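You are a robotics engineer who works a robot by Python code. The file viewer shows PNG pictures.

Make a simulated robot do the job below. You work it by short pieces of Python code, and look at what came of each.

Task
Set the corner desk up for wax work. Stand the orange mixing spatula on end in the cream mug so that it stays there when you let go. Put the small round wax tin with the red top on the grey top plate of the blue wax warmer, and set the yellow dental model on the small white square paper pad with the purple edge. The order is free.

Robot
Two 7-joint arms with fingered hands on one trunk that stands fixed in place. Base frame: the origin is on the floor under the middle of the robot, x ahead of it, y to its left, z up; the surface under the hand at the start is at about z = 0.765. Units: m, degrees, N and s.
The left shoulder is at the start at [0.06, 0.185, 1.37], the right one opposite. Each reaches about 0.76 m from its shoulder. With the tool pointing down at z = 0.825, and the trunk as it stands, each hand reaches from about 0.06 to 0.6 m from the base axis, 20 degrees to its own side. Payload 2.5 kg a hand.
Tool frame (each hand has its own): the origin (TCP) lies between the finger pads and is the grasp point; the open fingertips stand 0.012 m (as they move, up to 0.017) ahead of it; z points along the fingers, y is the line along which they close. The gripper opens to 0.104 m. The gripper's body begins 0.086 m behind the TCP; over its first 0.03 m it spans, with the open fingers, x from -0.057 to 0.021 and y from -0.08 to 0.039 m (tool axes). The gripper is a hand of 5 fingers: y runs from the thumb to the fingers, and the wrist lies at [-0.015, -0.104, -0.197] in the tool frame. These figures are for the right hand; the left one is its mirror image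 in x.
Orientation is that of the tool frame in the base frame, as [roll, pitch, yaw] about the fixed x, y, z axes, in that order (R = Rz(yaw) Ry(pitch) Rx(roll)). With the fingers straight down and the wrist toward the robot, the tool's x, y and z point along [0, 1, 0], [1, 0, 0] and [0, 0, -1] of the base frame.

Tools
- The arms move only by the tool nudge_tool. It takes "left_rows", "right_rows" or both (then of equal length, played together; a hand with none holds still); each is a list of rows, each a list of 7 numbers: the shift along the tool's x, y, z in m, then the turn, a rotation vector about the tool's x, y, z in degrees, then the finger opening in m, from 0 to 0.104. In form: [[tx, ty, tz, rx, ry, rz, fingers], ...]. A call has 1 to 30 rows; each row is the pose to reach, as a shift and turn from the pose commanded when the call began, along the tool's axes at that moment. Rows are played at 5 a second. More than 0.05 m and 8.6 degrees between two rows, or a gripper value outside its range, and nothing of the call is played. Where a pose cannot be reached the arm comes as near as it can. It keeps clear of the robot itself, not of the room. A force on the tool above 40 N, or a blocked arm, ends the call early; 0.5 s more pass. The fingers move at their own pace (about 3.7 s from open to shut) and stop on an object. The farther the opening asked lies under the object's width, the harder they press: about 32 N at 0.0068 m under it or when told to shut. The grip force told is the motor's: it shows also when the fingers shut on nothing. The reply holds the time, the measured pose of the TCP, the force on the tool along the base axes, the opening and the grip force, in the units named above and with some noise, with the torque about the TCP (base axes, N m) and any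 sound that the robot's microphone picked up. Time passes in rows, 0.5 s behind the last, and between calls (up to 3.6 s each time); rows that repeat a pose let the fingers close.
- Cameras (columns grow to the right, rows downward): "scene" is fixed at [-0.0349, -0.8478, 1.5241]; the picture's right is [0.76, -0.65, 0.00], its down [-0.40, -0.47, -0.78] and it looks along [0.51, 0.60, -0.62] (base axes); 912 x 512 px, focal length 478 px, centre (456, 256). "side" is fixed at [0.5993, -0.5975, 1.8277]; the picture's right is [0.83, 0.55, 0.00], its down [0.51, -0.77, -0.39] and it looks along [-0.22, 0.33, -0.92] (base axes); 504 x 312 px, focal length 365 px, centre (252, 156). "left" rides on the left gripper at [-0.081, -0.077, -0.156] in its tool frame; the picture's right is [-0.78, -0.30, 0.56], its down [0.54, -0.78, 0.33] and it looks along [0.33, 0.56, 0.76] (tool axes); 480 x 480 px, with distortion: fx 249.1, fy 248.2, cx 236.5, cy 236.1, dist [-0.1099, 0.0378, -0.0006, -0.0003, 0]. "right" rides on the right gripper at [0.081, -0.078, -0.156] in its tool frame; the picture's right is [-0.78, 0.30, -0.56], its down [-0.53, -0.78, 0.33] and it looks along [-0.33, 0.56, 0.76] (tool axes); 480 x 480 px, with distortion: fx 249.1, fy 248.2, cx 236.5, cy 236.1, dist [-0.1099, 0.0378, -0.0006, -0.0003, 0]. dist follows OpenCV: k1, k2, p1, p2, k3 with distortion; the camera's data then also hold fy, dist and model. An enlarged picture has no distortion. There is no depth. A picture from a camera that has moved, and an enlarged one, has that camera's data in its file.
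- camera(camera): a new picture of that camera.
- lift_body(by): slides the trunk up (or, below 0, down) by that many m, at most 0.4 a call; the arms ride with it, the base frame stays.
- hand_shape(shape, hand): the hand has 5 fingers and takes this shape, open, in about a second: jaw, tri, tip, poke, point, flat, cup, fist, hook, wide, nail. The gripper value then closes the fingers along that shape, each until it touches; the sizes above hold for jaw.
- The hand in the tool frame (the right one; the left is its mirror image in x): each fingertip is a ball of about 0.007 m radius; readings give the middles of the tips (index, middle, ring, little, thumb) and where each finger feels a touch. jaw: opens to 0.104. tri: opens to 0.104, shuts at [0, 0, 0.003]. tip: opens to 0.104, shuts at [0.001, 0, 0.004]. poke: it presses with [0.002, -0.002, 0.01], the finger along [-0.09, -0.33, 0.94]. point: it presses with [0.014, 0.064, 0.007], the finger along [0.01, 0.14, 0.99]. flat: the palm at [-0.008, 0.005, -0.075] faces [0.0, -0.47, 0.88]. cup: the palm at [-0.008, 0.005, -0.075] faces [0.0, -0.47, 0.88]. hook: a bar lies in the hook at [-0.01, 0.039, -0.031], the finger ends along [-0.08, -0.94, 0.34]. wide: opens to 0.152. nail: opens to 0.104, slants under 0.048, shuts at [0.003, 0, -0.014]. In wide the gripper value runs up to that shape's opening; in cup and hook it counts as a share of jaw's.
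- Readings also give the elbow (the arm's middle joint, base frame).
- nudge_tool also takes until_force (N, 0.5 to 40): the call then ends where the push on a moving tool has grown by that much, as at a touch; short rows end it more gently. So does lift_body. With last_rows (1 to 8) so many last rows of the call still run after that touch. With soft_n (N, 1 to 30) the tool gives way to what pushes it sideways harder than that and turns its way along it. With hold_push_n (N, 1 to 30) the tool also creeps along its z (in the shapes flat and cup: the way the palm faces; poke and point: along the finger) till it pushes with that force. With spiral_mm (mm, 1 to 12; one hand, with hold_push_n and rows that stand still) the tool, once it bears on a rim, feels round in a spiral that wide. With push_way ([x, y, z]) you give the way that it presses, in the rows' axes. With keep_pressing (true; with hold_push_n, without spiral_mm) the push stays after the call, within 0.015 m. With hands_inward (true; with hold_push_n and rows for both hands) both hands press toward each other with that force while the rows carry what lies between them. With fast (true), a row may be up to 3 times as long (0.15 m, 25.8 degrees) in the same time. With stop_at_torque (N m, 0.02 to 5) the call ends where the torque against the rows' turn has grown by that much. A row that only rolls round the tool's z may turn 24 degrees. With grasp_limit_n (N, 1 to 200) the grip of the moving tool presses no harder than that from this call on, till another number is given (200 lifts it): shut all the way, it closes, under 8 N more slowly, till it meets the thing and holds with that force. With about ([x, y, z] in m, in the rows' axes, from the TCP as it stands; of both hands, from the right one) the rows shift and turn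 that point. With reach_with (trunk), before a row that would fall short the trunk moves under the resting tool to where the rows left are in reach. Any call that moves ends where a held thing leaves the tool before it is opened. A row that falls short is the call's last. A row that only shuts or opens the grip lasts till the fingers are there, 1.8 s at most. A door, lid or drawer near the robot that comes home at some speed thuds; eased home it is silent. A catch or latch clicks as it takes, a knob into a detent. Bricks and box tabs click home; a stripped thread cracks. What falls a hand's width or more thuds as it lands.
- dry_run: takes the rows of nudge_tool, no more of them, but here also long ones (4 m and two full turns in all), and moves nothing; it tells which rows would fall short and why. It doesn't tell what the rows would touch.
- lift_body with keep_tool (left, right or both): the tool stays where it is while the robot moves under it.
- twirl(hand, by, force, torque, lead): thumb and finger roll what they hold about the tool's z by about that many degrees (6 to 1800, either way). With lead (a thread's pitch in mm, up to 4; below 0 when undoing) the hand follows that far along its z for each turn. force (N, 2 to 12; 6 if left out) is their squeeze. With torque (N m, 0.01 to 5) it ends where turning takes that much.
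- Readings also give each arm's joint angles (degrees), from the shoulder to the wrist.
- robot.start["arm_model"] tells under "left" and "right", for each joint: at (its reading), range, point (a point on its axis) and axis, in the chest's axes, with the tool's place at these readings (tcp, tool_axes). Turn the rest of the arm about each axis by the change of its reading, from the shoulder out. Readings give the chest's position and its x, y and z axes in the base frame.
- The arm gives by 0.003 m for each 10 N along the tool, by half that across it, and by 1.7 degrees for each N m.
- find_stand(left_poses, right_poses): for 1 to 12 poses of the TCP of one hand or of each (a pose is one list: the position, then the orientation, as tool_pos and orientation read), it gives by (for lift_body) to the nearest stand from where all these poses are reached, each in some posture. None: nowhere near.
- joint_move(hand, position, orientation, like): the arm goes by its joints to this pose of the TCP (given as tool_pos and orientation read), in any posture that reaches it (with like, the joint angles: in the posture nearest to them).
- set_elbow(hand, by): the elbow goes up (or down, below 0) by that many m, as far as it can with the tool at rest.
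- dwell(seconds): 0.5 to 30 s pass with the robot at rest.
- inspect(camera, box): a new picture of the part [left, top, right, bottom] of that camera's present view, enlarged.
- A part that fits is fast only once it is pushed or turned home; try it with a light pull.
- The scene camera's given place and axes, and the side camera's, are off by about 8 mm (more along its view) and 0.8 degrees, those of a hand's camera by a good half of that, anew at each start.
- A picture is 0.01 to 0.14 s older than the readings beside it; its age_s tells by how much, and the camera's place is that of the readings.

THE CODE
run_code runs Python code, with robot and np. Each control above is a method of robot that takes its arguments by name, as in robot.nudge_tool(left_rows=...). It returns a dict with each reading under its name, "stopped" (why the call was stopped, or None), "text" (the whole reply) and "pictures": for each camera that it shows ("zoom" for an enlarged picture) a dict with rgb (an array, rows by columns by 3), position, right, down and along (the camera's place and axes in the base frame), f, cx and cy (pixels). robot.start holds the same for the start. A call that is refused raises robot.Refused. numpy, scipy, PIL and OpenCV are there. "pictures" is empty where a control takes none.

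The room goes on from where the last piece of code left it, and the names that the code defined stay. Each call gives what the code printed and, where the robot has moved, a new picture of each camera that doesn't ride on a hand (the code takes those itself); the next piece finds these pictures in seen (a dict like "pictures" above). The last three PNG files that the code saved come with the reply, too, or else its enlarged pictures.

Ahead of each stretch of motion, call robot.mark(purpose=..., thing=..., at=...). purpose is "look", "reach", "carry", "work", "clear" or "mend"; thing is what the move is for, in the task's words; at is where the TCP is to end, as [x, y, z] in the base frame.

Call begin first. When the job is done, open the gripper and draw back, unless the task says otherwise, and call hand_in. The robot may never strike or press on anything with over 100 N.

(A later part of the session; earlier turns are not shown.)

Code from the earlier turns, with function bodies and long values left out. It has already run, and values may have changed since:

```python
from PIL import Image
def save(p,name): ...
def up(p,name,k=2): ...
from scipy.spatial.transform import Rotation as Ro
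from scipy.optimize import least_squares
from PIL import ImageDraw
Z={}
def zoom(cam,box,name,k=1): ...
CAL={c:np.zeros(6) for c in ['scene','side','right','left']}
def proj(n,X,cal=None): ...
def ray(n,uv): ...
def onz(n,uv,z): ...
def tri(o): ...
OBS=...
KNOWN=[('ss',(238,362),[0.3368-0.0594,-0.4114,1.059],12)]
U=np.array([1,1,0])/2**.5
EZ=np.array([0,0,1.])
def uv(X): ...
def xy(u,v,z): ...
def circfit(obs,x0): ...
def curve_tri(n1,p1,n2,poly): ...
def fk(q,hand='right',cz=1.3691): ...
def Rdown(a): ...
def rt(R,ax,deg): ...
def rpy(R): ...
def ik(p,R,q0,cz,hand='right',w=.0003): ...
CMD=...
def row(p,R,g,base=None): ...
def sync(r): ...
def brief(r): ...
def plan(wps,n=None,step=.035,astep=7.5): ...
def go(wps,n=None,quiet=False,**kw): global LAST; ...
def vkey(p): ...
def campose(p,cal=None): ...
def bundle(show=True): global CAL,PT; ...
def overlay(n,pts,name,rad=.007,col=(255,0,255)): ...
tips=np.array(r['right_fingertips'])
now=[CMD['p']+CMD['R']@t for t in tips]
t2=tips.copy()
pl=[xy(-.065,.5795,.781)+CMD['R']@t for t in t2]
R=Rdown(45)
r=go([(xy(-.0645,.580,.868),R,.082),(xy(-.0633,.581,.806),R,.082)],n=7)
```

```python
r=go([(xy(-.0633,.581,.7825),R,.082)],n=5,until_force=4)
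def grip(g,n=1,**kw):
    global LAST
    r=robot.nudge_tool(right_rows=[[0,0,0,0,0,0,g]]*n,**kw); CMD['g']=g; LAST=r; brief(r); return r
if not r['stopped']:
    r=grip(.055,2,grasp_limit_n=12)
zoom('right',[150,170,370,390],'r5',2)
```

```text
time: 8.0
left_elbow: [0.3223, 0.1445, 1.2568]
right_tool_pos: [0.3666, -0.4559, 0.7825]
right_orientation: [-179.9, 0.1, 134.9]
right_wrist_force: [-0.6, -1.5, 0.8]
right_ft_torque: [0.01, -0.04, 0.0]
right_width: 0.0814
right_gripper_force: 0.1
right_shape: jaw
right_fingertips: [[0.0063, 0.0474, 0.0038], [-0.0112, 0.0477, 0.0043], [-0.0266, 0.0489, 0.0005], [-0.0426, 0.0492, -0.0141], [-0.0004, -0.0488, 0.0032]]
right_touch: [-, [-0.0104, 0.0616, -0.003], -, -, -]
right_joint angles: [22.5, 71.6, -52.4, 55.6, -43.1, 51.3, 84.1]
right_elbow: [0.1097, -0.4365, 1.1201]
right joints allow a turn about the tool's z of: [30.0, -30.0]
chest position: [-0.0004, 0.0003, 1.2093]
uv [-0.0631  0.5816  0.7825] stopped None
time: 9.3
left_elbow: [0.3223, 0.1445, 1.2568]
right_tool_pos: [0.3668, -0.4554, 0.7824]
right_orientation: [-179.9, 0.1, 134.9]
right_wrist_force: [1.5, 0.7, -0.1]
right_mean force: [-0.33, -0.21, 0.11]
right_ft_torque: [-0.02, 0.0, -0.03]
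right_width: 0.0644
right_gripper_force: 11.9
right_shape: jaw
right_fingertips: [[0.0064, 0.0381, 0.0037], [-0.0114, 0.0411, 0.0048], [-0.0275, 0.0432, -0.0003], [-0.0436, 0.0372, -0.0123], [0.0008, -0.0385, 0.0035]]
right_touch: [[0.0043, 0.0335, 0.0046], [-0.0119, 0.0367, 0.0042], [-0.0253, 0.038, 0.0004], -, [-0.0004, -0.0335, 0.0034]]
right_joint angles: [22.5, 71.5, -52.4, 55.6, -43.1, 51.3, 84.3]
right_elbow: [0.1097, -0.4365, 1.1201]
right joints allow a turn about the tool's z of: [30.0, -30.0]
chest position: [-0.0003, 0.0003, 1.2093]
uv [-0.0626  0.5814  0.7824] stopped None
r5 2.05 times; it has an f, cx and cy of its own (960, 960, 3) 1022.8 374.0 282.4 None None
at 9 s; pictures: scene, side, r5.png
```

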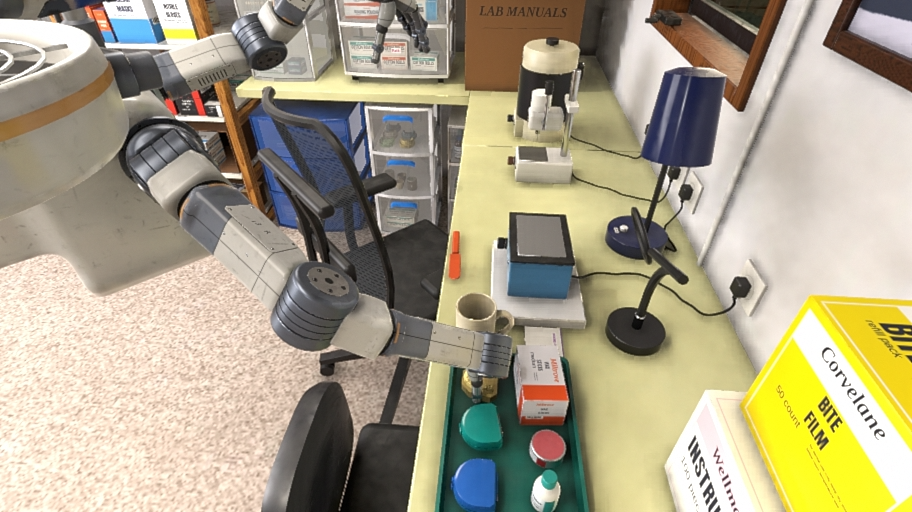

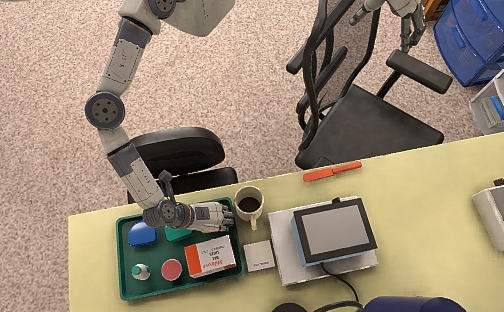

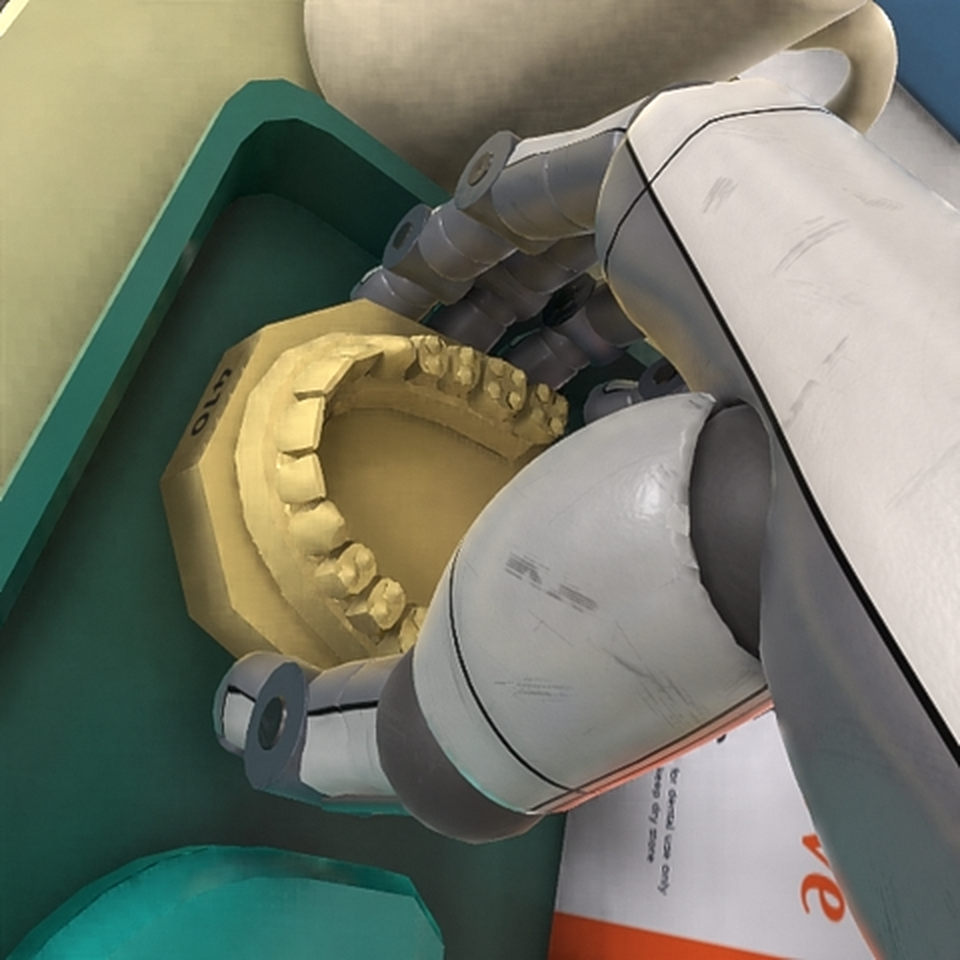

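```python
def toolpt(n,q,axis,val,pose=None):
    b=pose or CMD; c,d=ray(n,q); c=b['R'].T@(c-b['p']); d=b['R'].T@d; return c+d*(val-c[axis])/d[axis]
print('thumb IP',toolpt('r5',(272,722),0,.009),'MCP',toolpt('r5',(462,755),0,0.),toolpt('r5',(465,843),0,0.),toolpt('r5',(765,690),0,0.))
print('idx PIP',toolpt('r5',(482,165),0,.019),'DIP',toolpt('r5',(404,235),0,.015))
def onu(n,q,u):
    c,d=ray(n,q); return c+d*(u-c@U)/(d@U)
print('handle',[uv(onu('z0',q,.048)) for q in [(436,410),(425,385),(425,440),(400,375)]])
print('handle top view',[uv(onz('dm',q,.825)) for q in [(908,443),(952,438)]])
mug=circfit(dict(z0=[(238,362),(377,366),(305,317),(310,414)],rm=[(305,57),(497,230),(350,380),(160,195)],dm=[(885,51),(753,178),(1013,178),(885,303)]),[.47,-.36,.86,.04]);print('mug',mug,uv(mug[0][:3]))
print('tile edge',[uv(onz('dm',q,.785)) for q in [(1072,500),(1118,700),(1150,830)]],[uv(onz('s3',q,.765)) for q in [(1300,227),(1600,243)]])
print('tray outer',[uv(onz('dm',q,.785)) for q in [(800,580),(835,780)]])
for q in [(357,300),(250,350),(205,455),(228,600)]: print(toolpt('r5',q,2,-.003))
```

```text
thumb IP [ 0.009  -0.0447 -0.0175] MCP [ 0.     -0.0451 -0.0495] [ 0.     -0.0543 -0.0538] [ 0.     -0.0385 -0.091 ]
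idx PIP [ 0.019   0.041  -0.0425] DIP [ 0.015   0.0425 -0.0143]
handle [array([0.048 , 0.6455, 0.833 ]), array([0.048 , 0.6376, 0.8527]), array([0.048 , 0.6411, 0.8074]), array([0.048 , 0.6229, 0.8595])]
handle top view [array([0.044 , 0.6447, 0.825 ]), array([0.0576, 0.6459, 0.825 ])]
mug (array([ 0.4394, -0.3671,  0.8612,  0.0396]), np.float64(0.0008362166579248473)) [0.0511 0.5703 0.8612]
tile edge [array([0.0932, 0.6649, 0.785 ]), array([0.0935, 0.7278, 0.785 ]), array([0.0943, 0.7673, 0.785 ])] [array([0.0999, 0.7079, 0.765 ]), array([0.1005, 0.7824, 0.765 ])]
tray outer [array([0.0039, 0.672 , 0.785 ]), array([0.003 , 0.7335, 0.785 ])]
[ 0.0143  0.0321 -0.003 ]
[ 0.0296  0.0108 -0.003 ]
[ 0.0292 -0.0099 -0.003 ]
[ 0.016  -0.0287 -0.003 ]
at 9 s; pictures: none, as the robot has not moved
```

```python
Rp=Rdown(-41)
robot.mark(purpose='carry',thing='yellow dental model',at=[float(a) for a in xy(.054,.7115,.7875)])
g=.055
r=go([(xy(-.064,.581,.845),R,g),(xy(-.05,.60,.893),Rdown(32),g),(xy(0.0,.675,.905),Rdown(-5),g),(xy(.048,.711,.885),Rdown(-37),g),(xy(.054,.7125,.85),Rp,g),(xy(.054,.712,.815),Rp,g)],n=22)
zoom('right',[130,140,370,380],'r6',2)
zoom('side',[205,195,305,290],'d6',3)
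zoom('scene',[450,255,610,375],'s6',1)
```

```text
Traceback (most recent call last):
  File "code26", line 5, in <module>
    r=go([(xy(-.064,.581,.845),R,g),(xy(-.05,.60,.893),Rdown(32),g),(xy(0.0,.675,.905),Rdown(-5),g),(xy(.048,.711,.885),Rdown(-37),g),(xy(.054,.7125,.85),Rp,g),(xy(.054,.712,.815),Rp,g)],n=22)
  File "code17", line 35, in go
    assert d.startswith('every row'),d
           ~~~~~~~~~~~~^^^^^^^^^^^^^
AssertionError: right hand would fall short: row 16, 17, 18, 19, 20, 21, 22 (row 16: joint 5, 7 at its end (1 is at the shoulder); short by 0.014 m and 7.0 degrees; another posture of the arm reaches the last pose; with reach_with the robot looks for a place from which the rows are in reach)
right fingertips at the last pose, as now bent (base frame): [[0.574, -0.486, 0.811], [0.566, -0.501, 0.811], [0.556, -0.515, 0.815], [0.541, -0.522, 0.827], [0.513, -0.439, 0.812]]
at 9 s; pictures: scene, side
```

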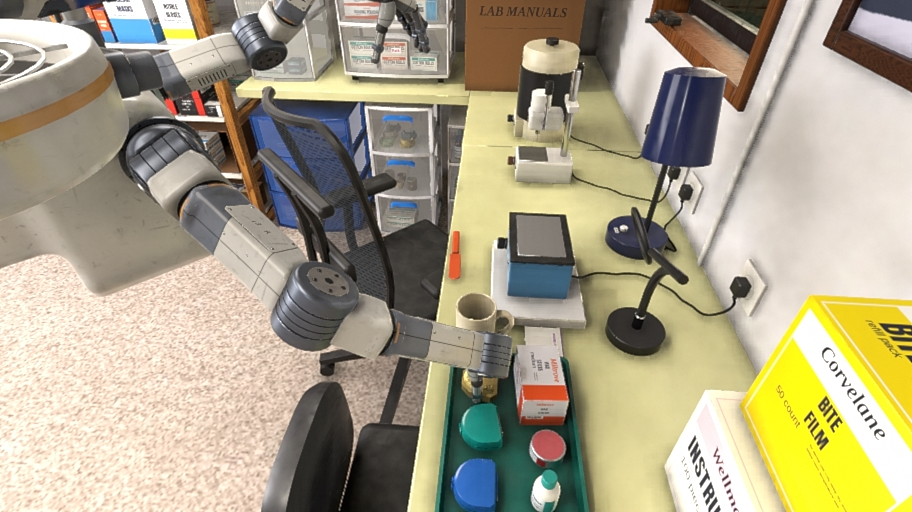

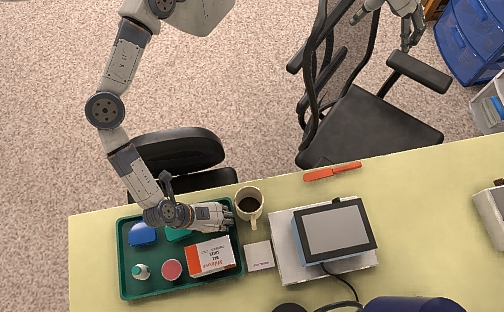

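```python
CZ=1.2092
def jpath(q0,q1,pts=()):
    for t in np.linspace(0,1,11):
        p,RR,P=fk(q0+(q1-q0)*t,'right',CZ); print(uv(p),'tilt',np.degrees(np.arccos(-RR[2,2])).round(0),'head',np.degrees(np.arctan2(RR[1,1],RR[0,1])).round(0),[uv(p+RR@a).round(3) for a in pts],'elb',P[3].round(3))
qa,e,a=ik(xy(-.062,.585,.875),R,np.array(r['right_joint angles']),CZ);print(qa)
qb,e,a=ik(xy(.054,.7125,.885),Rp,np.array([44,60,-55,60,47,-45,38.]),CZ);print(qb,e,a)
jpath(qa,qb,[[0,-.04,.013],[0,.04,.013]])
```

```text
[ 25.2086  85.4566 -50.508   70.8836 -44.0492  53.6393  95.7292]
[ 51.1388  56.1843 -52.9923  64.4059  41.2629 -58.8284  53.0124] 6.333873058278876e-06 0.0013705991225937276
code27:5: RuntimeWarning: invalid value encountered in arccos
  p,RR,P=fk(q0+(q1-q0)*t,'right',CZ); print(uv(p),'tilt',np.degrees(np.arccos(-RR[2,2])).round(0),'head',np.degrees(np.arctan2(RR[1,1],RR[0,1])).round(0),[uv(p+RR@a).round(3) for a in pts],'elb',P[3].round(3))
[-0.062  0.585  0.875] tilt nan head 45.0 [array([-0.102,  0.585,  0.862]), array([-0.022,  0.585,  0.862])] elb [ 0.087 -0.453  1.181]
[-0.013   0.627   0.8922] tilt 13.0 head 38.0 [array([-0.05 ,  0.624,  0.872]), array([0.028, 0.633, 0.887])] elb [ 0.095 -0.451  1.17 ]
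[0.0215 0.6692 0.9148] tilt 23.0 head 31.0 [array([-0.011,  0.664,  0.889]), array([0.062, 0.682, 0.917])] elb [ 0.103 -0.448  1.16 ]
[0.0412 0.7087 0.9367] tilt 31.0 head 22.0 [array([0.013, 0.7  , 0.907]), array([0.078, 0.728, 0.944])] elb [ 0.113 -0.444  1.151]
[0.0483 0.7428 0.9526] tilt 36.0 head 11.0 [array([0.025, 0.73 , 0.92 ]), array([0.08 , 0.768, 0.964])] elb [ 0.123 -0.44   1.143]
[0.0468 0.7686 0.9592] tilt 37.0 head -2.0 [array([0.028, 0.752, 0.925]), array([0.072, 0.799, 0.972])] elb [ 0.134 -0.435  1.135]
[0.0414 0.7836 0.9552] tilt 35.0 head -15.0 [array([0.027, 0.762, 0.922]), array([0.061, 0.819, 0.967])] elb [ 0.145 -0.429  1.129]
[0.0368 0.786  0.942 ] tilt 29.0 head -25.0 [array([0.027, 0.759, 0.911]), array([0.05 , 0.825, 0.95 ])] elb [ 0.157 -0.423  1.124]
[0.0364 0.7747 0.9227] tilt 21.0 head -34.0 [array([0.03 , 0.743, 0.896]), array([0.045, 0.816, 0.925])] elb [ 0.169 -0.416  1.12 ]
[0.0422 0.7498 0.902 ] tilt 11.0 head -39.0 [array([0.038, 0.713, 0.881]), array([0.047, 0.791, 0.897])] elb [ 0.182 -0.408  1.117]
[0.054  0.7125 0.885 ] tilt nan head -41.0 [array([0.051, 0.673, 0.872]), array([0.057, 0.752, 0.872])] elb [ 0.195 -0.4    1.116]
at 9 s; pictures: none, as the robot has not moved
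```

```python
def mpath(h):
    Rp=Rdown(h)
    return [(xy(-.064,.581,.845),R,g),(xy(-.05,.60,.893),Rdown(45+(h-45)*.12),g),(xy(0.0,.675,.905),Rdown(45+(h-45)*.55),g),(xy(.048,.711,.885),Rdown(45+(h-45)*.95),g),(xy(.054,.7125,.85),Rp,g),(xy(.054,.712,.785),Rp,g)]
def sim(rows,q,every=4):
    for i,rw_ in enumerate(rows):
        p=CMD['p']+CMD['R']@rw_[:3];RR=CMD['R']@Ro.from_rotvec(np.radians(rw_[3:6])).as_matrix()
        q,e,a=ik(p,RR,q,CZ)
        if i%every==every-1 or i==len(rows)-1: print('  ',i+1,uv(p).round(3),q.round(0),round(e,4),fk(q,'right',CZ)[2][3].round(3))
    return q
for h in (-10,-20,-25,-30):
    rows=plan(mpath(h),24);print(h,robot.dry_run(right_rows=rows)['text'].split('\n')[0]); sim(rows,np.array(r['right_joint angles']),6)
```

```text
-10 every row is in reach
   6 [-0.061  0.585  0.867] [ 25.  85. -51.  71. -44.  52.  96.] 0.0 [ 0.088 -0.453  1.179]
   12 [-0.005  0.669  0.905] [ 44.  74. -51.  63. -73.  49. 137.] 0.0 [ 0.132 -0.44   1.152]
   18 [0.052 0.712 0.87 ] [  37.   48.  -16.   55. -128.   55.  172.] 0.0 [ 0.188 -0.381  1.073]
   24 [0.054 0.712 0.785] [  40.   39.  -17.   33. -126.   41.  159.] 0.0 [ 0.214 -0.349  1.058]
-20 every row is in reach
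   6 [-0.059  0.588  0.875] [ 25.  86. -51.  72. -44.  51.  99.] 0.0 [ 0.086 -0.453  1.183]
   12 [-0.005  0.67   0.905] [ 43.  75. -51.  67. -77.  46. 147.] 0.0 [ 0.126 -0.442  1.156]
   18 [0.05  0.712 0.878] [  35.   32.   12.   61. -157.   66.  172.] 0.0 [ 0.205 -0.333  1.035]
   24 [0.054 0.712 0.785] [  37.   27.   14.   40. -160.   47.  167.] 0.0 [ 0.218 -0.314  1.031]
-25 right hand would fall short: row 19, 20, 21, 22, 23, 24 (row 19: joint 5, 7 at its end (1 is at the shoulder); short by 0.023 m and 3.0 degrees; another posture of the arm reaches the last pose; with reach_with the robot looks for a place from which the rows are in reach)
   6 [-0.057  0.59   0.879] [ 25.  86. -51.  73. -45.  51. 101.] 0.0 [ 0.086 -0.453  1.184]
   12 [-0.005  0.67   0.905] [ 42.  76. -52.  69. -80.  44. 152.] 0.0 [ 0.123 -0.443  1.157]
   18 [0.049 0.711 0.882] [  36.   28.   19.   62. -164.   68.  172.] 0.0024 [ 0.213 -0.319  1.03 ]
   24 [0.054 0.712 0.785] [  37.   26.   16.   40. -164.   47.  172.] 0.0031 [ 0.219 -0.31   1.03 ]
-30 right hand would fall short: row 18, 19, 20, 21, 22, 23, 24 (row 18: joint 5, 7 at its end (1 is at the shoulder); short by 0.011 m and 5.0 degrees; another posture of the arm reaches the last pose; with reach_with the robot looks for a place from which the rows are in reach)
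   6 [-0.056  0.592  0.883] [ 26.  87. -50.  73. -45.  50. 102.] 0.0 [ 0.085 -0.454  1.186]
   12 [-0.004  0.67   0.905] [ 42.  76. -52.  70. -83.  43. 157.] 0.0 [ 0.121 -0.444  1.159]
   18 [0.049 0.711 0.884] [  36.   29.   21.   61. -164.   68.  172.] 0.0102 [ 0.213 -0.32   1.031]
   24 [0.054 0.712 0.785] [  41.   27.   16.   33. -164.   44.  172.] 0.013 [ 0.229 -0.314  1.042]
at 9 s; pictures: scene, side
```

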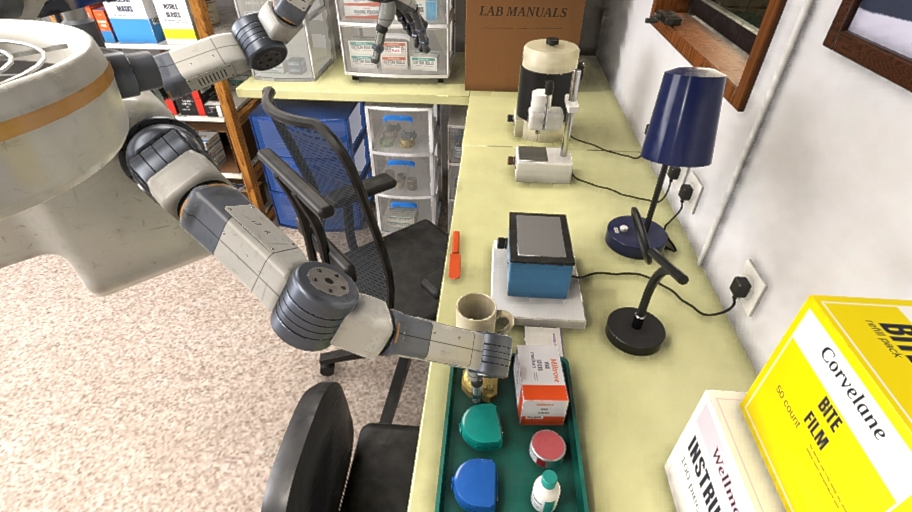

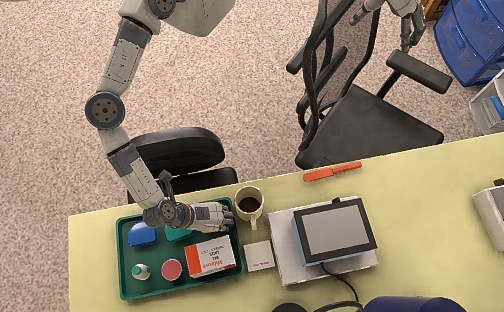

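```python
def posik(p,qw,qref):
    def f(x):
        q=np.r_[x,qw]; return np.r_[(fk(q,'right',CZ)[0]-p)*10,(x-qref[:4])*.0003]
    return np.r_[least_squares(f,qref[:4]).x,qw]
def ortho(M): u_,s_,vt=np.linalg.svd(M); return u_@vt
pa=xy(-.063,.582,.86); pb=xy(.054,.7125,.885)
qa,_,_=ik(pa,R,np.array(r['right_joint angles']),CZ)
W=[(xy(-.0636,.581,.825),R,g),(pa,R,g)]
for t in np.linspace(0,1,9)[1:-1]:
    p=pa+(pb-pa)*t+EZ*(.035*np.sin(np.pi*t)**.7)
    qq=qa+(qb-qa)*t; q=posik(p,qq[4:],qq); RR=ortho(fk(q,'right',CZ)[1])
    print(uv(p),q.round(0),np.degrees(np.arccos(-RR[2,2])).round(0),[uv(p+RR@a).round(3) for a in ([0,-.045,.013],[0,.045,.013],[.03,0,.013],[-.037,-.03,.013])])
    W.append((p,RR,g))
W+=[(pb,Rp,g),(xy(.054,.7125,.872),Rp,g)]
for n in (20,22,24,28):
    rows=plan(W,n);print(len(rows),robot.dry_run(right_rows=rows)['text'].split('\n')[0])
sim(plan(W,24),np.array(r['right_joint angles']),2)
```

```text
[-0.0484  0.5983  0.881 ] [ 24.  90. -55.  79. -32.  38.  89.] 9.0 [array([-0.092,  0.597,  0.864]), array([-0.003,  0.604,  0.872]), array([-0.045,  0.57 ,  0.864]), array([-0.081,  0.634,  0.871])]
[-0.0337  0.6146  0.8937] [ 24.  93. -59.  85. -22.  24.  84.] 16.0 [array([-0.076,  0.609,  0.874]), array([0.011, 0.627, 0.889]), array([-0.025,  0.589,  0.875]), array([-0.07 ,  0.647,  0.884])]
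[-0.0191  0.6309  0.9025] [ 26.  94. -61.  90. -11.  11.  78.] 21.0 [array([-0.058,  0.62 ,  0.879]), array([0.024, 0.65 , 0.901]), array([-0.006,  0.609,  0.883]), array([-0.059,  0.658,  0.893])]
[-0.0045  0.6472  0.9075] [ 28.  91. -62.  94.  -1.  -3.  73.] 24.0 [array([-0.04 ,  0.631,  0.882]), array([0.034, 0.674, 0.909]), array([0.014, 0.629, 0.888]), array([-0.048,  0.667,  0.896])]
[0.0101 0.6636 0.9087] [ 32.  87. -61.  95.  10. -17.  68.] 24.0 [array([-0.021,  0.64 ,  0.882]), array([0.043, 0.697, 0.912]), array([0.032, 0.649, 0.89 ]), array([-0.036,  0.674,  0.896])]
[0.0247 0.6799 0.9062] [ 36.  80. -59.  93.  20. -31.  63.] 21.0 [array([0.   , 0.649, 0.88 ]), array([0.05 , 0.719, 0.908]), array([0.05 , 0.669, 0.889]), array([-0.022,  0.68 ,  0.891])]
[0.0394 0.6962 0.8997] [ 42.  70. -56.  85.  31. -45.  58.] 14.0 [array([0.023, 0.658, 0.878]), array([0.055, 0.74 , 0.897]), array([0.067, 0.689, 0.884]), array([-0.006,  0.684,  0.884])]
20 every row is in reach
22 every row is in reach
24 every row is in reach
28 every row is in reach
   2 [-0.064  0.581  0.809] [ 23.  76. -52.  62. -43.  51.  88.] 0.0 [ 0.101 -0.444  1.141]
   4 [-0.063  0.581  0.848] [ 23.  83. -52.  68. -43.  52.  92.] 0.0 [ 0.091 -0.451  1.168]
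   6 [-0.054  0.592  0.876] [ 22.  88. -52.  76. -37.  44.  91.] 0.0 [ 0.08  -0.454  1.193]
   8 [-0.037  0.611  0.892] [ 22.  93. -56.  84. -24.  27.  84.] 0.0 [ 0.072 -0.455  1.211]
   10 [-0.019  0.631  0.902] [ 25.  94. -60.  90. -11.  11.  78.] 0.0 [ 0.069 -0.456  1.213]
   12 [-0.002  0.65   0.908] [ 30.  91. -63.  94.   3.  -6.  70.] 0.0 [ 0.075 -0.455  1.201]
   14 [0.015 0.669 0.908] [ 33.  85. -61.  95.  12. -22.  67.] 0.0 [ 0.091 -0.452  1.18 ]
   16 [0.029 0.685 0.905] [ 39.  77. -61.  91.  23. -35.  63.] 0.0 [ 0.115 -0.445  1.157]
   18 [0.04  0.697 0.899] [ 45.  70. -60.  84.  31. -45.  59.] 0.0 [ 0.143 -0.433  1.14 ]
   20 [0.049 0.707 0.895] [ 51.  63. -59.  74.  39. -54.  56.] 0.0 [ 0.173 -0.417  1.129]
   22 [0.054 0.712 0.889] [ 54.  58. -58.  66.  43. -58.  55.] 0.0 [ 0.193 -0.405  1.124]
   24 [0.054 0.712 0.872] [ 53.  56. -58.  63.  43. -56.  55.] 0.0 [ 0.197 -0.4    1.118]
at 9 s; pictures: scene, side
```

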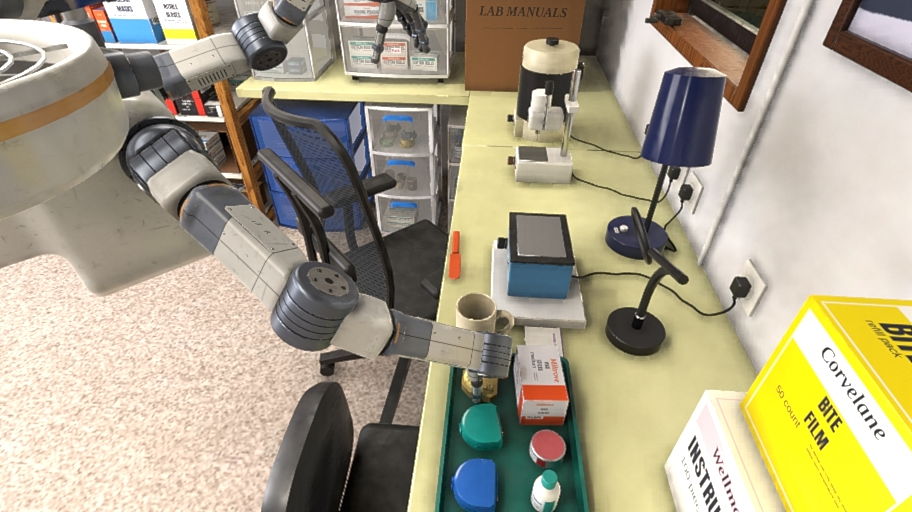

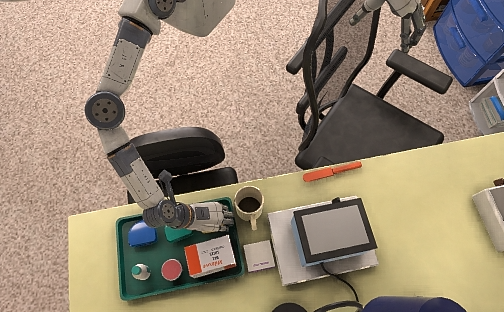

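```python
r=go(W,n=22)
zoom('right',[130,140,370,380],'r6',2)
zoom('scene',[450,235,610,375],'s6',1)
```

```text
time: 14.2
left_elbow: [0.3223, 0.1445, 1.2568]
right_tool_pos: [0.5432, -0.4667, 0.8729]
right_orientation: [179.8, 0.1, 49.2]
right_wrist_force: [0.3, -0.1, -1.7]
right_ft_torque: [0.0, -0.01, 0.03]
right_width: 0.062
right_gripper_force: 12.1
right_shape: jaw
right_fingertips: [[0.0064, 0.0381, 0.0037], [-0.0115, 0.0412, 0.0037], [-0.0275, 0.0432, -0.0003], [-0.0436, 0.0372, -0.0123], [0.0001, -0.038, 0.0032]]
right_touch: [[0.0048, 0.0332, 0.0038], [-0.0122, 0.0362, 0.0034], [-0.0249, 0.0394, 0.0006], -, [-0.0011, -0.034, 0.0027]]
right_joint angles: [46.4, 53.3, -45.4, 62.8, 37.2, -58.7, 50.5]
right_elbow: [0.195, -0.3931, 1.0987]
right joints allow a turn about the tool's z of: [50.0, -60.0]
chest position: [-0.0002, 0.0003, 1.2094]
uv [0.0541 0.7141 0.8729] stopped None
r6 1.89 times; it has an f, cx and cy of its own (960, 960, 3) 939.6 423.4 380.0 None None
s6 3.66 times; it has an f, cx and cy of its own (512, 912, 3) 1746.6 185.4 76.8 None None
at 14 s; pictures: scene, side, r6.png, s6.png
```

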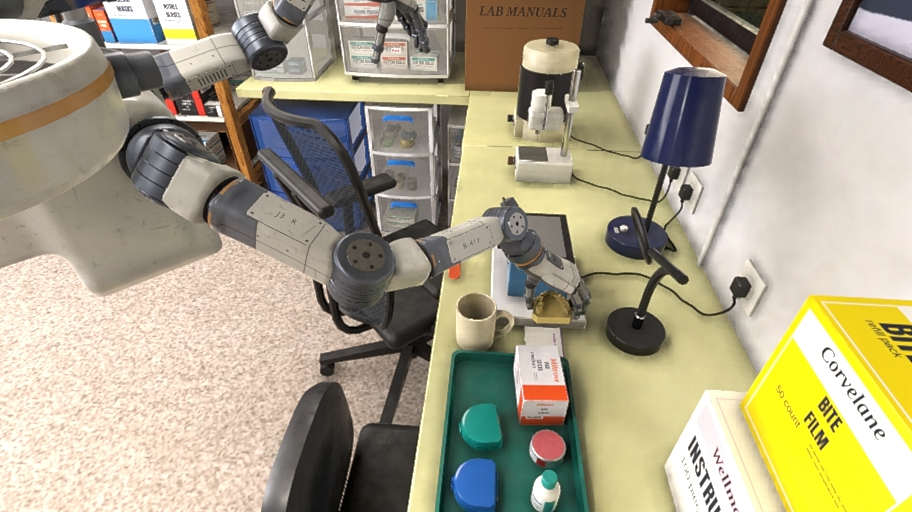

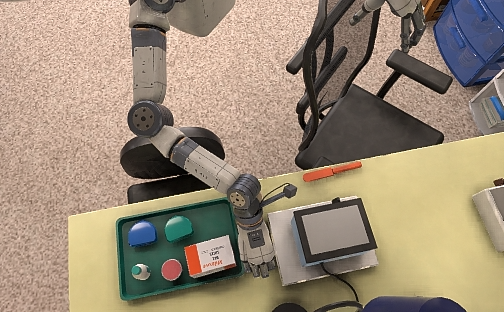

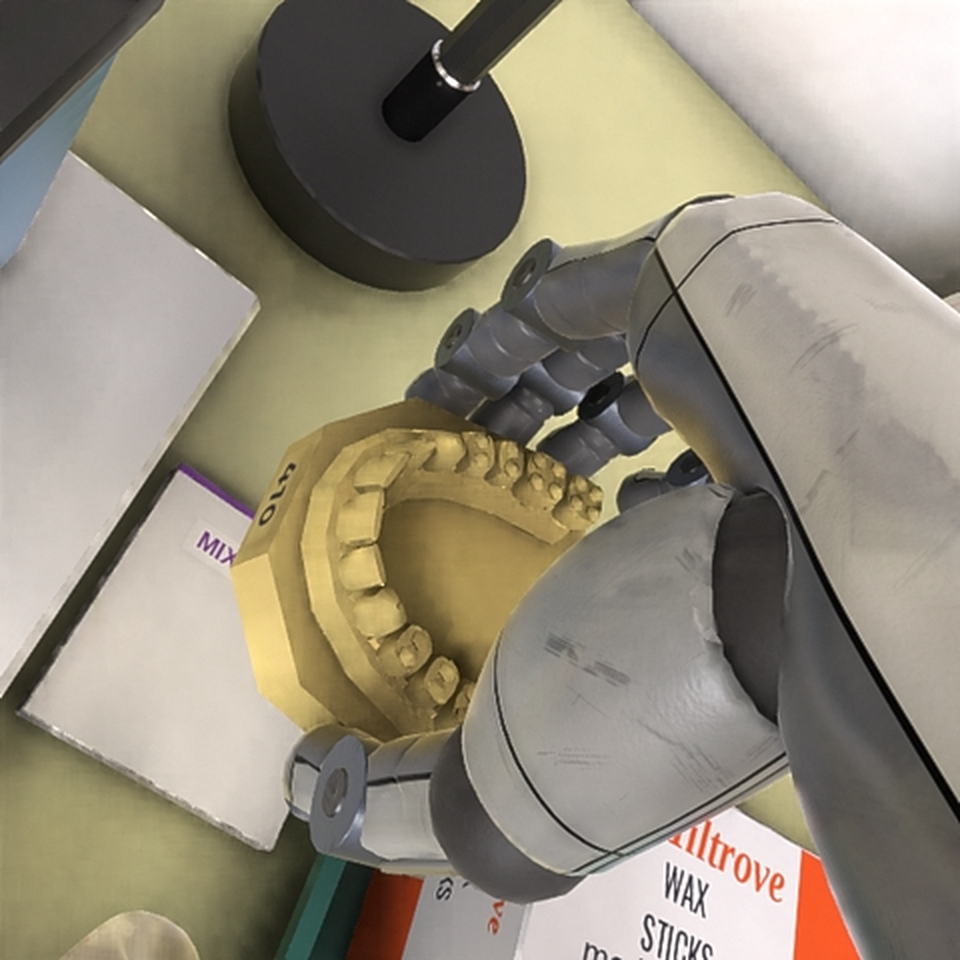

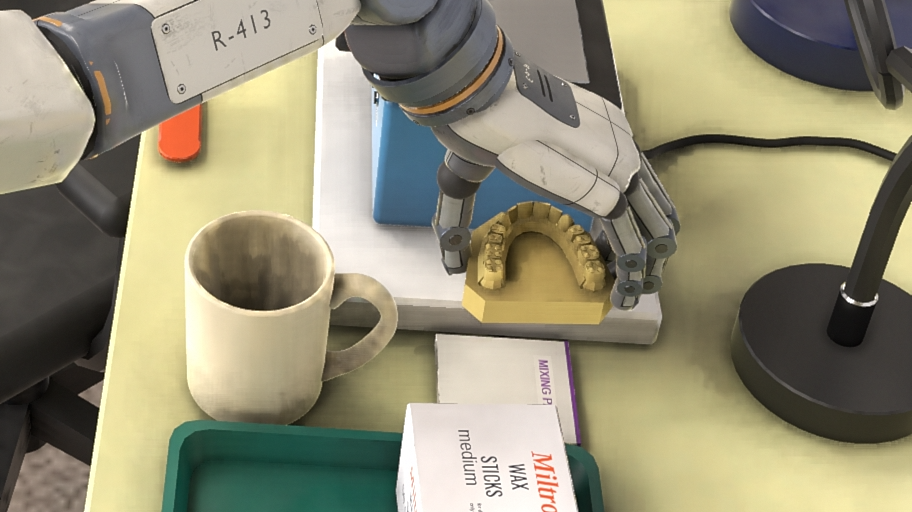

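```python
OBS['L']['r6']=(180,464);OBS['N']['r6']=(274,848);OBS['K']['r6']=(19,712);OBS['J']['r6']=(801,848)
bundle()
pc=np.mean([PT[k] for k in 'KLMN'],0);print('pad',uv(pc))
print([uv(onz('s6',q,.8755)) for q in [(484,298),(606,302)]])
assert np.linalg.norm(uv(pc)-[.051,.710,.775])<.003
r=go([(xy(.0545,.711,.798),Rp,g)],n=6,quiet=True)
r=go([(xy(.0545,.7105,.783),Rp,g)],n=5,until_force=3)
zoom('scene',[450,255,610,375],'s7',1);zoom('right',[130,140,370,380],'r7',2)
```

```text
scene [0.0047 0.0036 0.0082] [ 0.0082  0.2551 -0.1411]
side [-0.0036 -0.0008  0.0053] [-0.0763  0.2664 -0.0348]
right [ 0.0042 -0.0031  0.0043] [-0.011  -0.5196 -0.0157]
left [ 0.0006 -0.0008  0.0022] [ 0.18    0.2241 -0.0881]
view [ 0.0014  0.0001 -0.0007] [ 0.1584 -0.0054 -0.1003]
view [-0.0009  0.0003 -0.0005] [-0.055  -0.0459 -0.0599]
view [ 0.0008 -0.0009  0.0006] [-0.0836 -0.082   0.103 ]
view [-0.0005 -0.0001  0.0008] [-0.0232 -0.0213  0.0525]
A [0.3214 0.6507 0.9006] 1.7
B [0.3212 0.7497 0.9011] 1.4
C [0.1719 0.7491 0.9008] 2.9
D [0.172  0.6504 0.9007] 1.2
E [-0.022   0.6498  0.84  ] 3.2
F [-0.0176  0.7227  0.8399] 1.8
G [-0.1358  0.7305  0.8401] 0.9
H [-0.141   0.6567  0.8399] 0.4
I [-0.1098  0.6558  0.8398] 2.0
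J [-0.1051  0.7284  0.8399] 1.5
K [0.0882 0.6726 0.7755] 2.1
L [0.088  0.7469 0.7761] 1.8
M [0.0137 0.7465 0.7761] 1.7
N [0.0137 0.6728 0.7754] 4.0
sp1 [0.3233 0.4952 0.7751] 3.0
sp2 [0.3242 0.5205 0.7758] 3.7
cap [-0.2696  0.6899  0.8447] 0.9
btn [0.4223 0.9352 0.8122] 0.3
mol1 [-0.0379  0.6048  0.7993] 2.7
mol2 [-0.0892  0.6044  0.799 ] 2.1
m8 [-0.0249  0.605   0.7861] 0.4
m4 [-0.0944  0.5662  0.7848] 2.8
boxb [-0.0223  0.648   0.7715] 2.0
scr1 [0.2625 0.6344 0.8675] 0.8
scr2 [0.3124 0.6345 0.8677] 0.6
m7 [-0.0329  0.5661  0.7862] 1.4
m2 [-0.0937  0.6167  0.7864] 2.1
m3 [-0.1031  0.6041  0.7859] 0.6
cost 63.45243053697375
pad [0.0509 0.7097 0.7757]
[array([0.0198, 0.6849, 0.8755]), array([0.0221, 0.7467, 0.8755])]
time: 17.5
left_elbow: [0.3267, 0.147, 1.2582]
right_tool_pos: [0.5423, -0.4629, 0.7861]
right_orientation: [179.9, 0.2, 49.2]
right_wrist_force: [1.7, 0.2, 0.1]
right_ft_torque: [0.02, 0.05, -0.02]
right_width: 0.0634
right_gripper_force: 12.0
right_shape: jaw
right_fingertips: [[0.0064, 0.0381, 0.0037], [-0.0115, 0.0412, 0.0037], [-0.0283, 0.042, 0.0007], [-0.0436, 0.0372, -0.0123], [0.0013, -0.0387, 0.0033]]
right_touch: [[0.0055, 0.0332, 0.0043], [-0.0122, 0.0356, 0.0042], [-0.0243, 0.0379, 0.0], -, [0.0001, -0.0336, 0.0032]]
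right_joint angles: [43.2, 43.7, -46.4, 45.6, 32.8, -44.9, 49.9]
right_elbow: [0.21, -0.3603, 1.0699]
right joints allow a turn about the tool's z of: [30.0, -20.0]
chest position: [-0.0004, 0.0004, 1.2094]
stopped in row 5 (right hand): the force on the tool changed by as much as was asked; the commanded pose now lies on the row's line, as far along as the tool got
uv [0.0561 0.7108 0.7861] stopped stopped in row 5 (right hand): the force on the tool changed by as much as was asked; the commanded pose now lies on the row's line, as far along as the tool got
s7 4.27 times; it has an f, cx and cy of its own (512, 912, 3) 2037.7 140.3 4.3 None None
r7 1.89 times; it has an f, cx and cy of its own (960, 960, 3) 939.6 423.4 380.0 None None
at 18 s; pictures: scene, side, s7.png, r7.png
```

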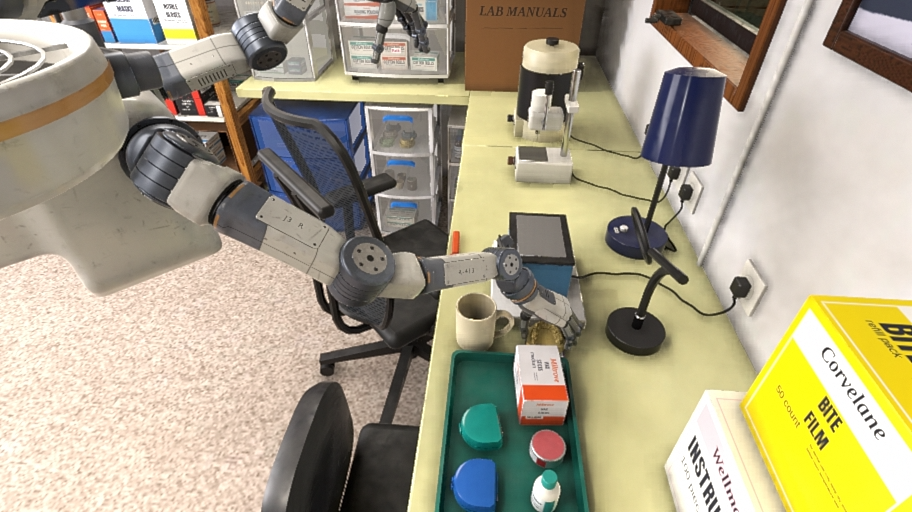

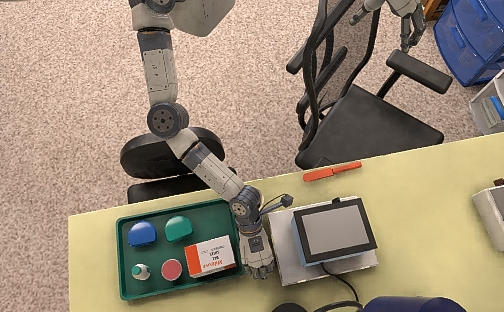

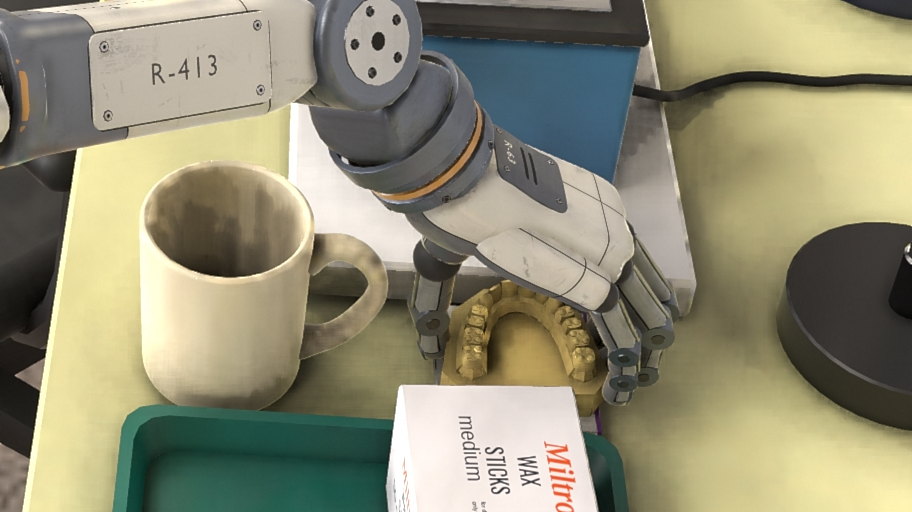

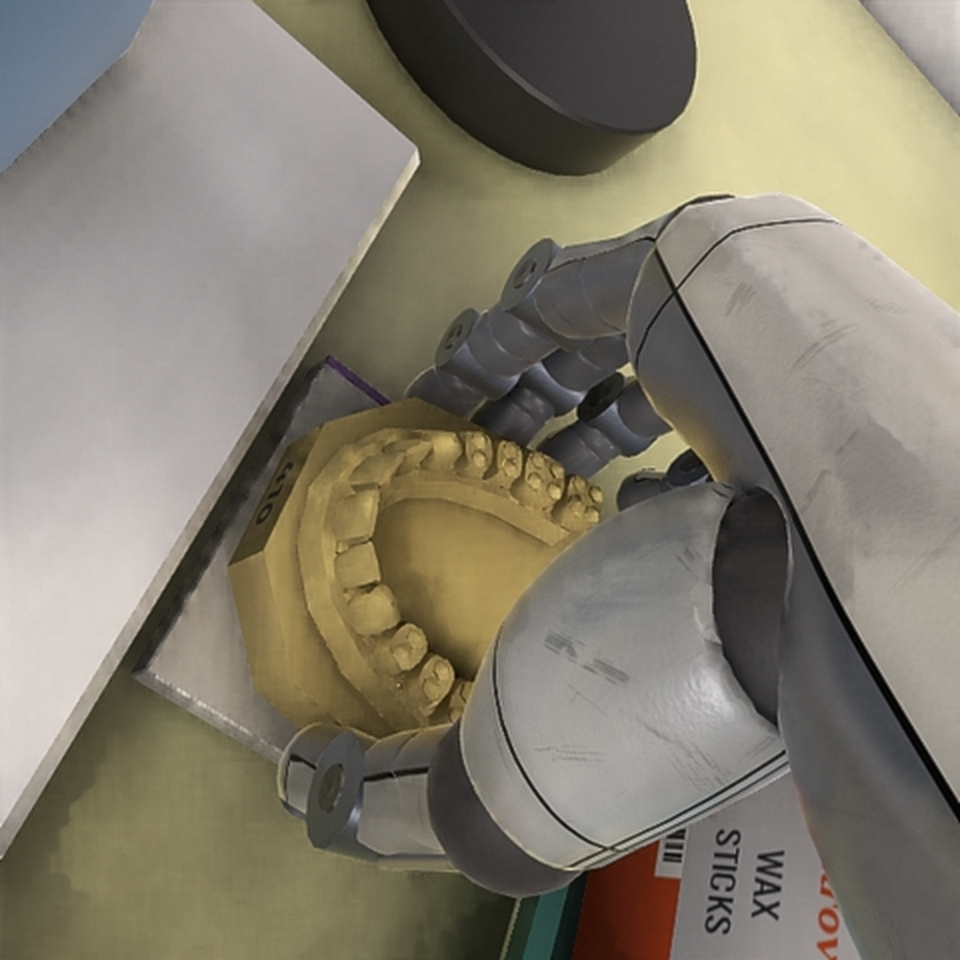

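```python
tin=circfit(dict(st=[(497,28),(607,130),(515,212),(404,105)],dt=[(777,525),(679,617),(765,719),(864,622)],r2m=[(853,520),(810,592)]),[.36,-.62,.8,.03]);print('tin',tin,uv(tin[0][:3]))
TC=tin[0][:3].copy()
print('wall inner',uv(onz('st',(675,130),.785)),uv(onz('dt',(850,768),.785)),'floor',uv(onz('st',(638,130),.77)))
print('bottle',[uv(onz('dt',q,z)) for q,z in [((583,640),.772),((515,714),.772),((495,570),.81)]],[uv(onz('st',q,.812)) for q in [(576,380),(416,370)]])
h6=dict(p=xy(.054,.7125,.872),R=Rp)
for nm,q,x in [('lit PIP',(628,263),-.055),('lit DIP',(628,293),-.052),('ring PIP',(661,246),-.038),('ring DIP',(650,284),-.036)]: print(nm,toolpt('s6',q,0,x,h6))
Rt=Rdown(-72)
pt=np.r_[TC[:2],.786]+Rt@[.004,-.0015,0]
h=.0395
tp=[[.006,h,.004],[-.011,h,.004],[-.0275,h+.001,0],[-.043,h,-.013],[0,-h-.001,.003]]
overlay('dt',[pt+Rt@t for t in tp],'o1.png');overlay('st',[pt+Rt@t for t in tp],'o2.png')
print(uv(pt))
CMD['R']=Rp; CMD['p']=xy(.0545,.7106,.7858)
W=[(xy(.0545,.7115,.83),Rp,.078),(xy(.04,.712,.878),Rdown(-44),.076),(xy(-.07,.705,.89),Rdown(-58),.066),(pt+[0,0,.095]+.012*U,Rdown(-70),.065),(pt+[0,0,.05],Rt,.065)]
rows=plan(W,16);print(robot.dry_run(right_rows=rows)['text']);sim(rows,np.array(r['right_joint angles']))
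```

```text
tin (array([ 0.361 , -0.6288,  0.7929,  0.0279]), np.float64(0.0006934779569464887)) [-0.1893  0.6999  0.7929]
wall inner [-0.1848  0.748   0.785 ] [-0.1724  0.7459  0.785 ] floor [-0.1767  0.741   0.77  ]
bottle [array([-0.2504,  0.691 ,  0.772 ]), array([-0.2729,  0.7085,  0.772 ]), array([-0.2653,  0.671 ,  0.81  ])] [array([-0.2706,  0.709 ,  0.812 ]), array([-0.2713,  0.6693,  0.812 ])]
lit PIP [-0.055   0.0314 -0.0515]
lit DIP [-0.052   0.0358 -0.0281]
ring PIP [-0.038   0.0516 -0.0468]
ring DIP [-0.036   0.0514 -0.0185]
[-0.1851  0.7004  0.786 ]
every row is in reach
right fingertips at the last pose, as now bent (base frame): [[0.382, -0.66, 0.833], [0.367, -0.669, 0.833], [0.351, -0.675, 0.837], [0.335, -0.675, 0.849], [0.353, -0.589, 0.834]]
   4 [0.05  0.712 0.858] [ 45.  52. -44.  61.  36. -57.  52.] 0.0 [ 0.194 -0.39   1.094]
   8 [-0.04   0.707  0.889] [ 36.  67. -41.  74.  40. -63.  63.] 0.0 [ 0.142 -0.428  1.124]
   12 [-0.16   0.701  0.884] [ 23.  82. -41.  74.  50. -55.  75.] 0.0 [ 0.093 -0.451  1.169]
   16 [-0.185  0.7    0.836] [ 20.  77. -43.  66.  47. -49.  79.] 0.0 [ 0.099 -0.445  1.146]
at 18 s; pictures: scene, side, o1.png, o2.png
```

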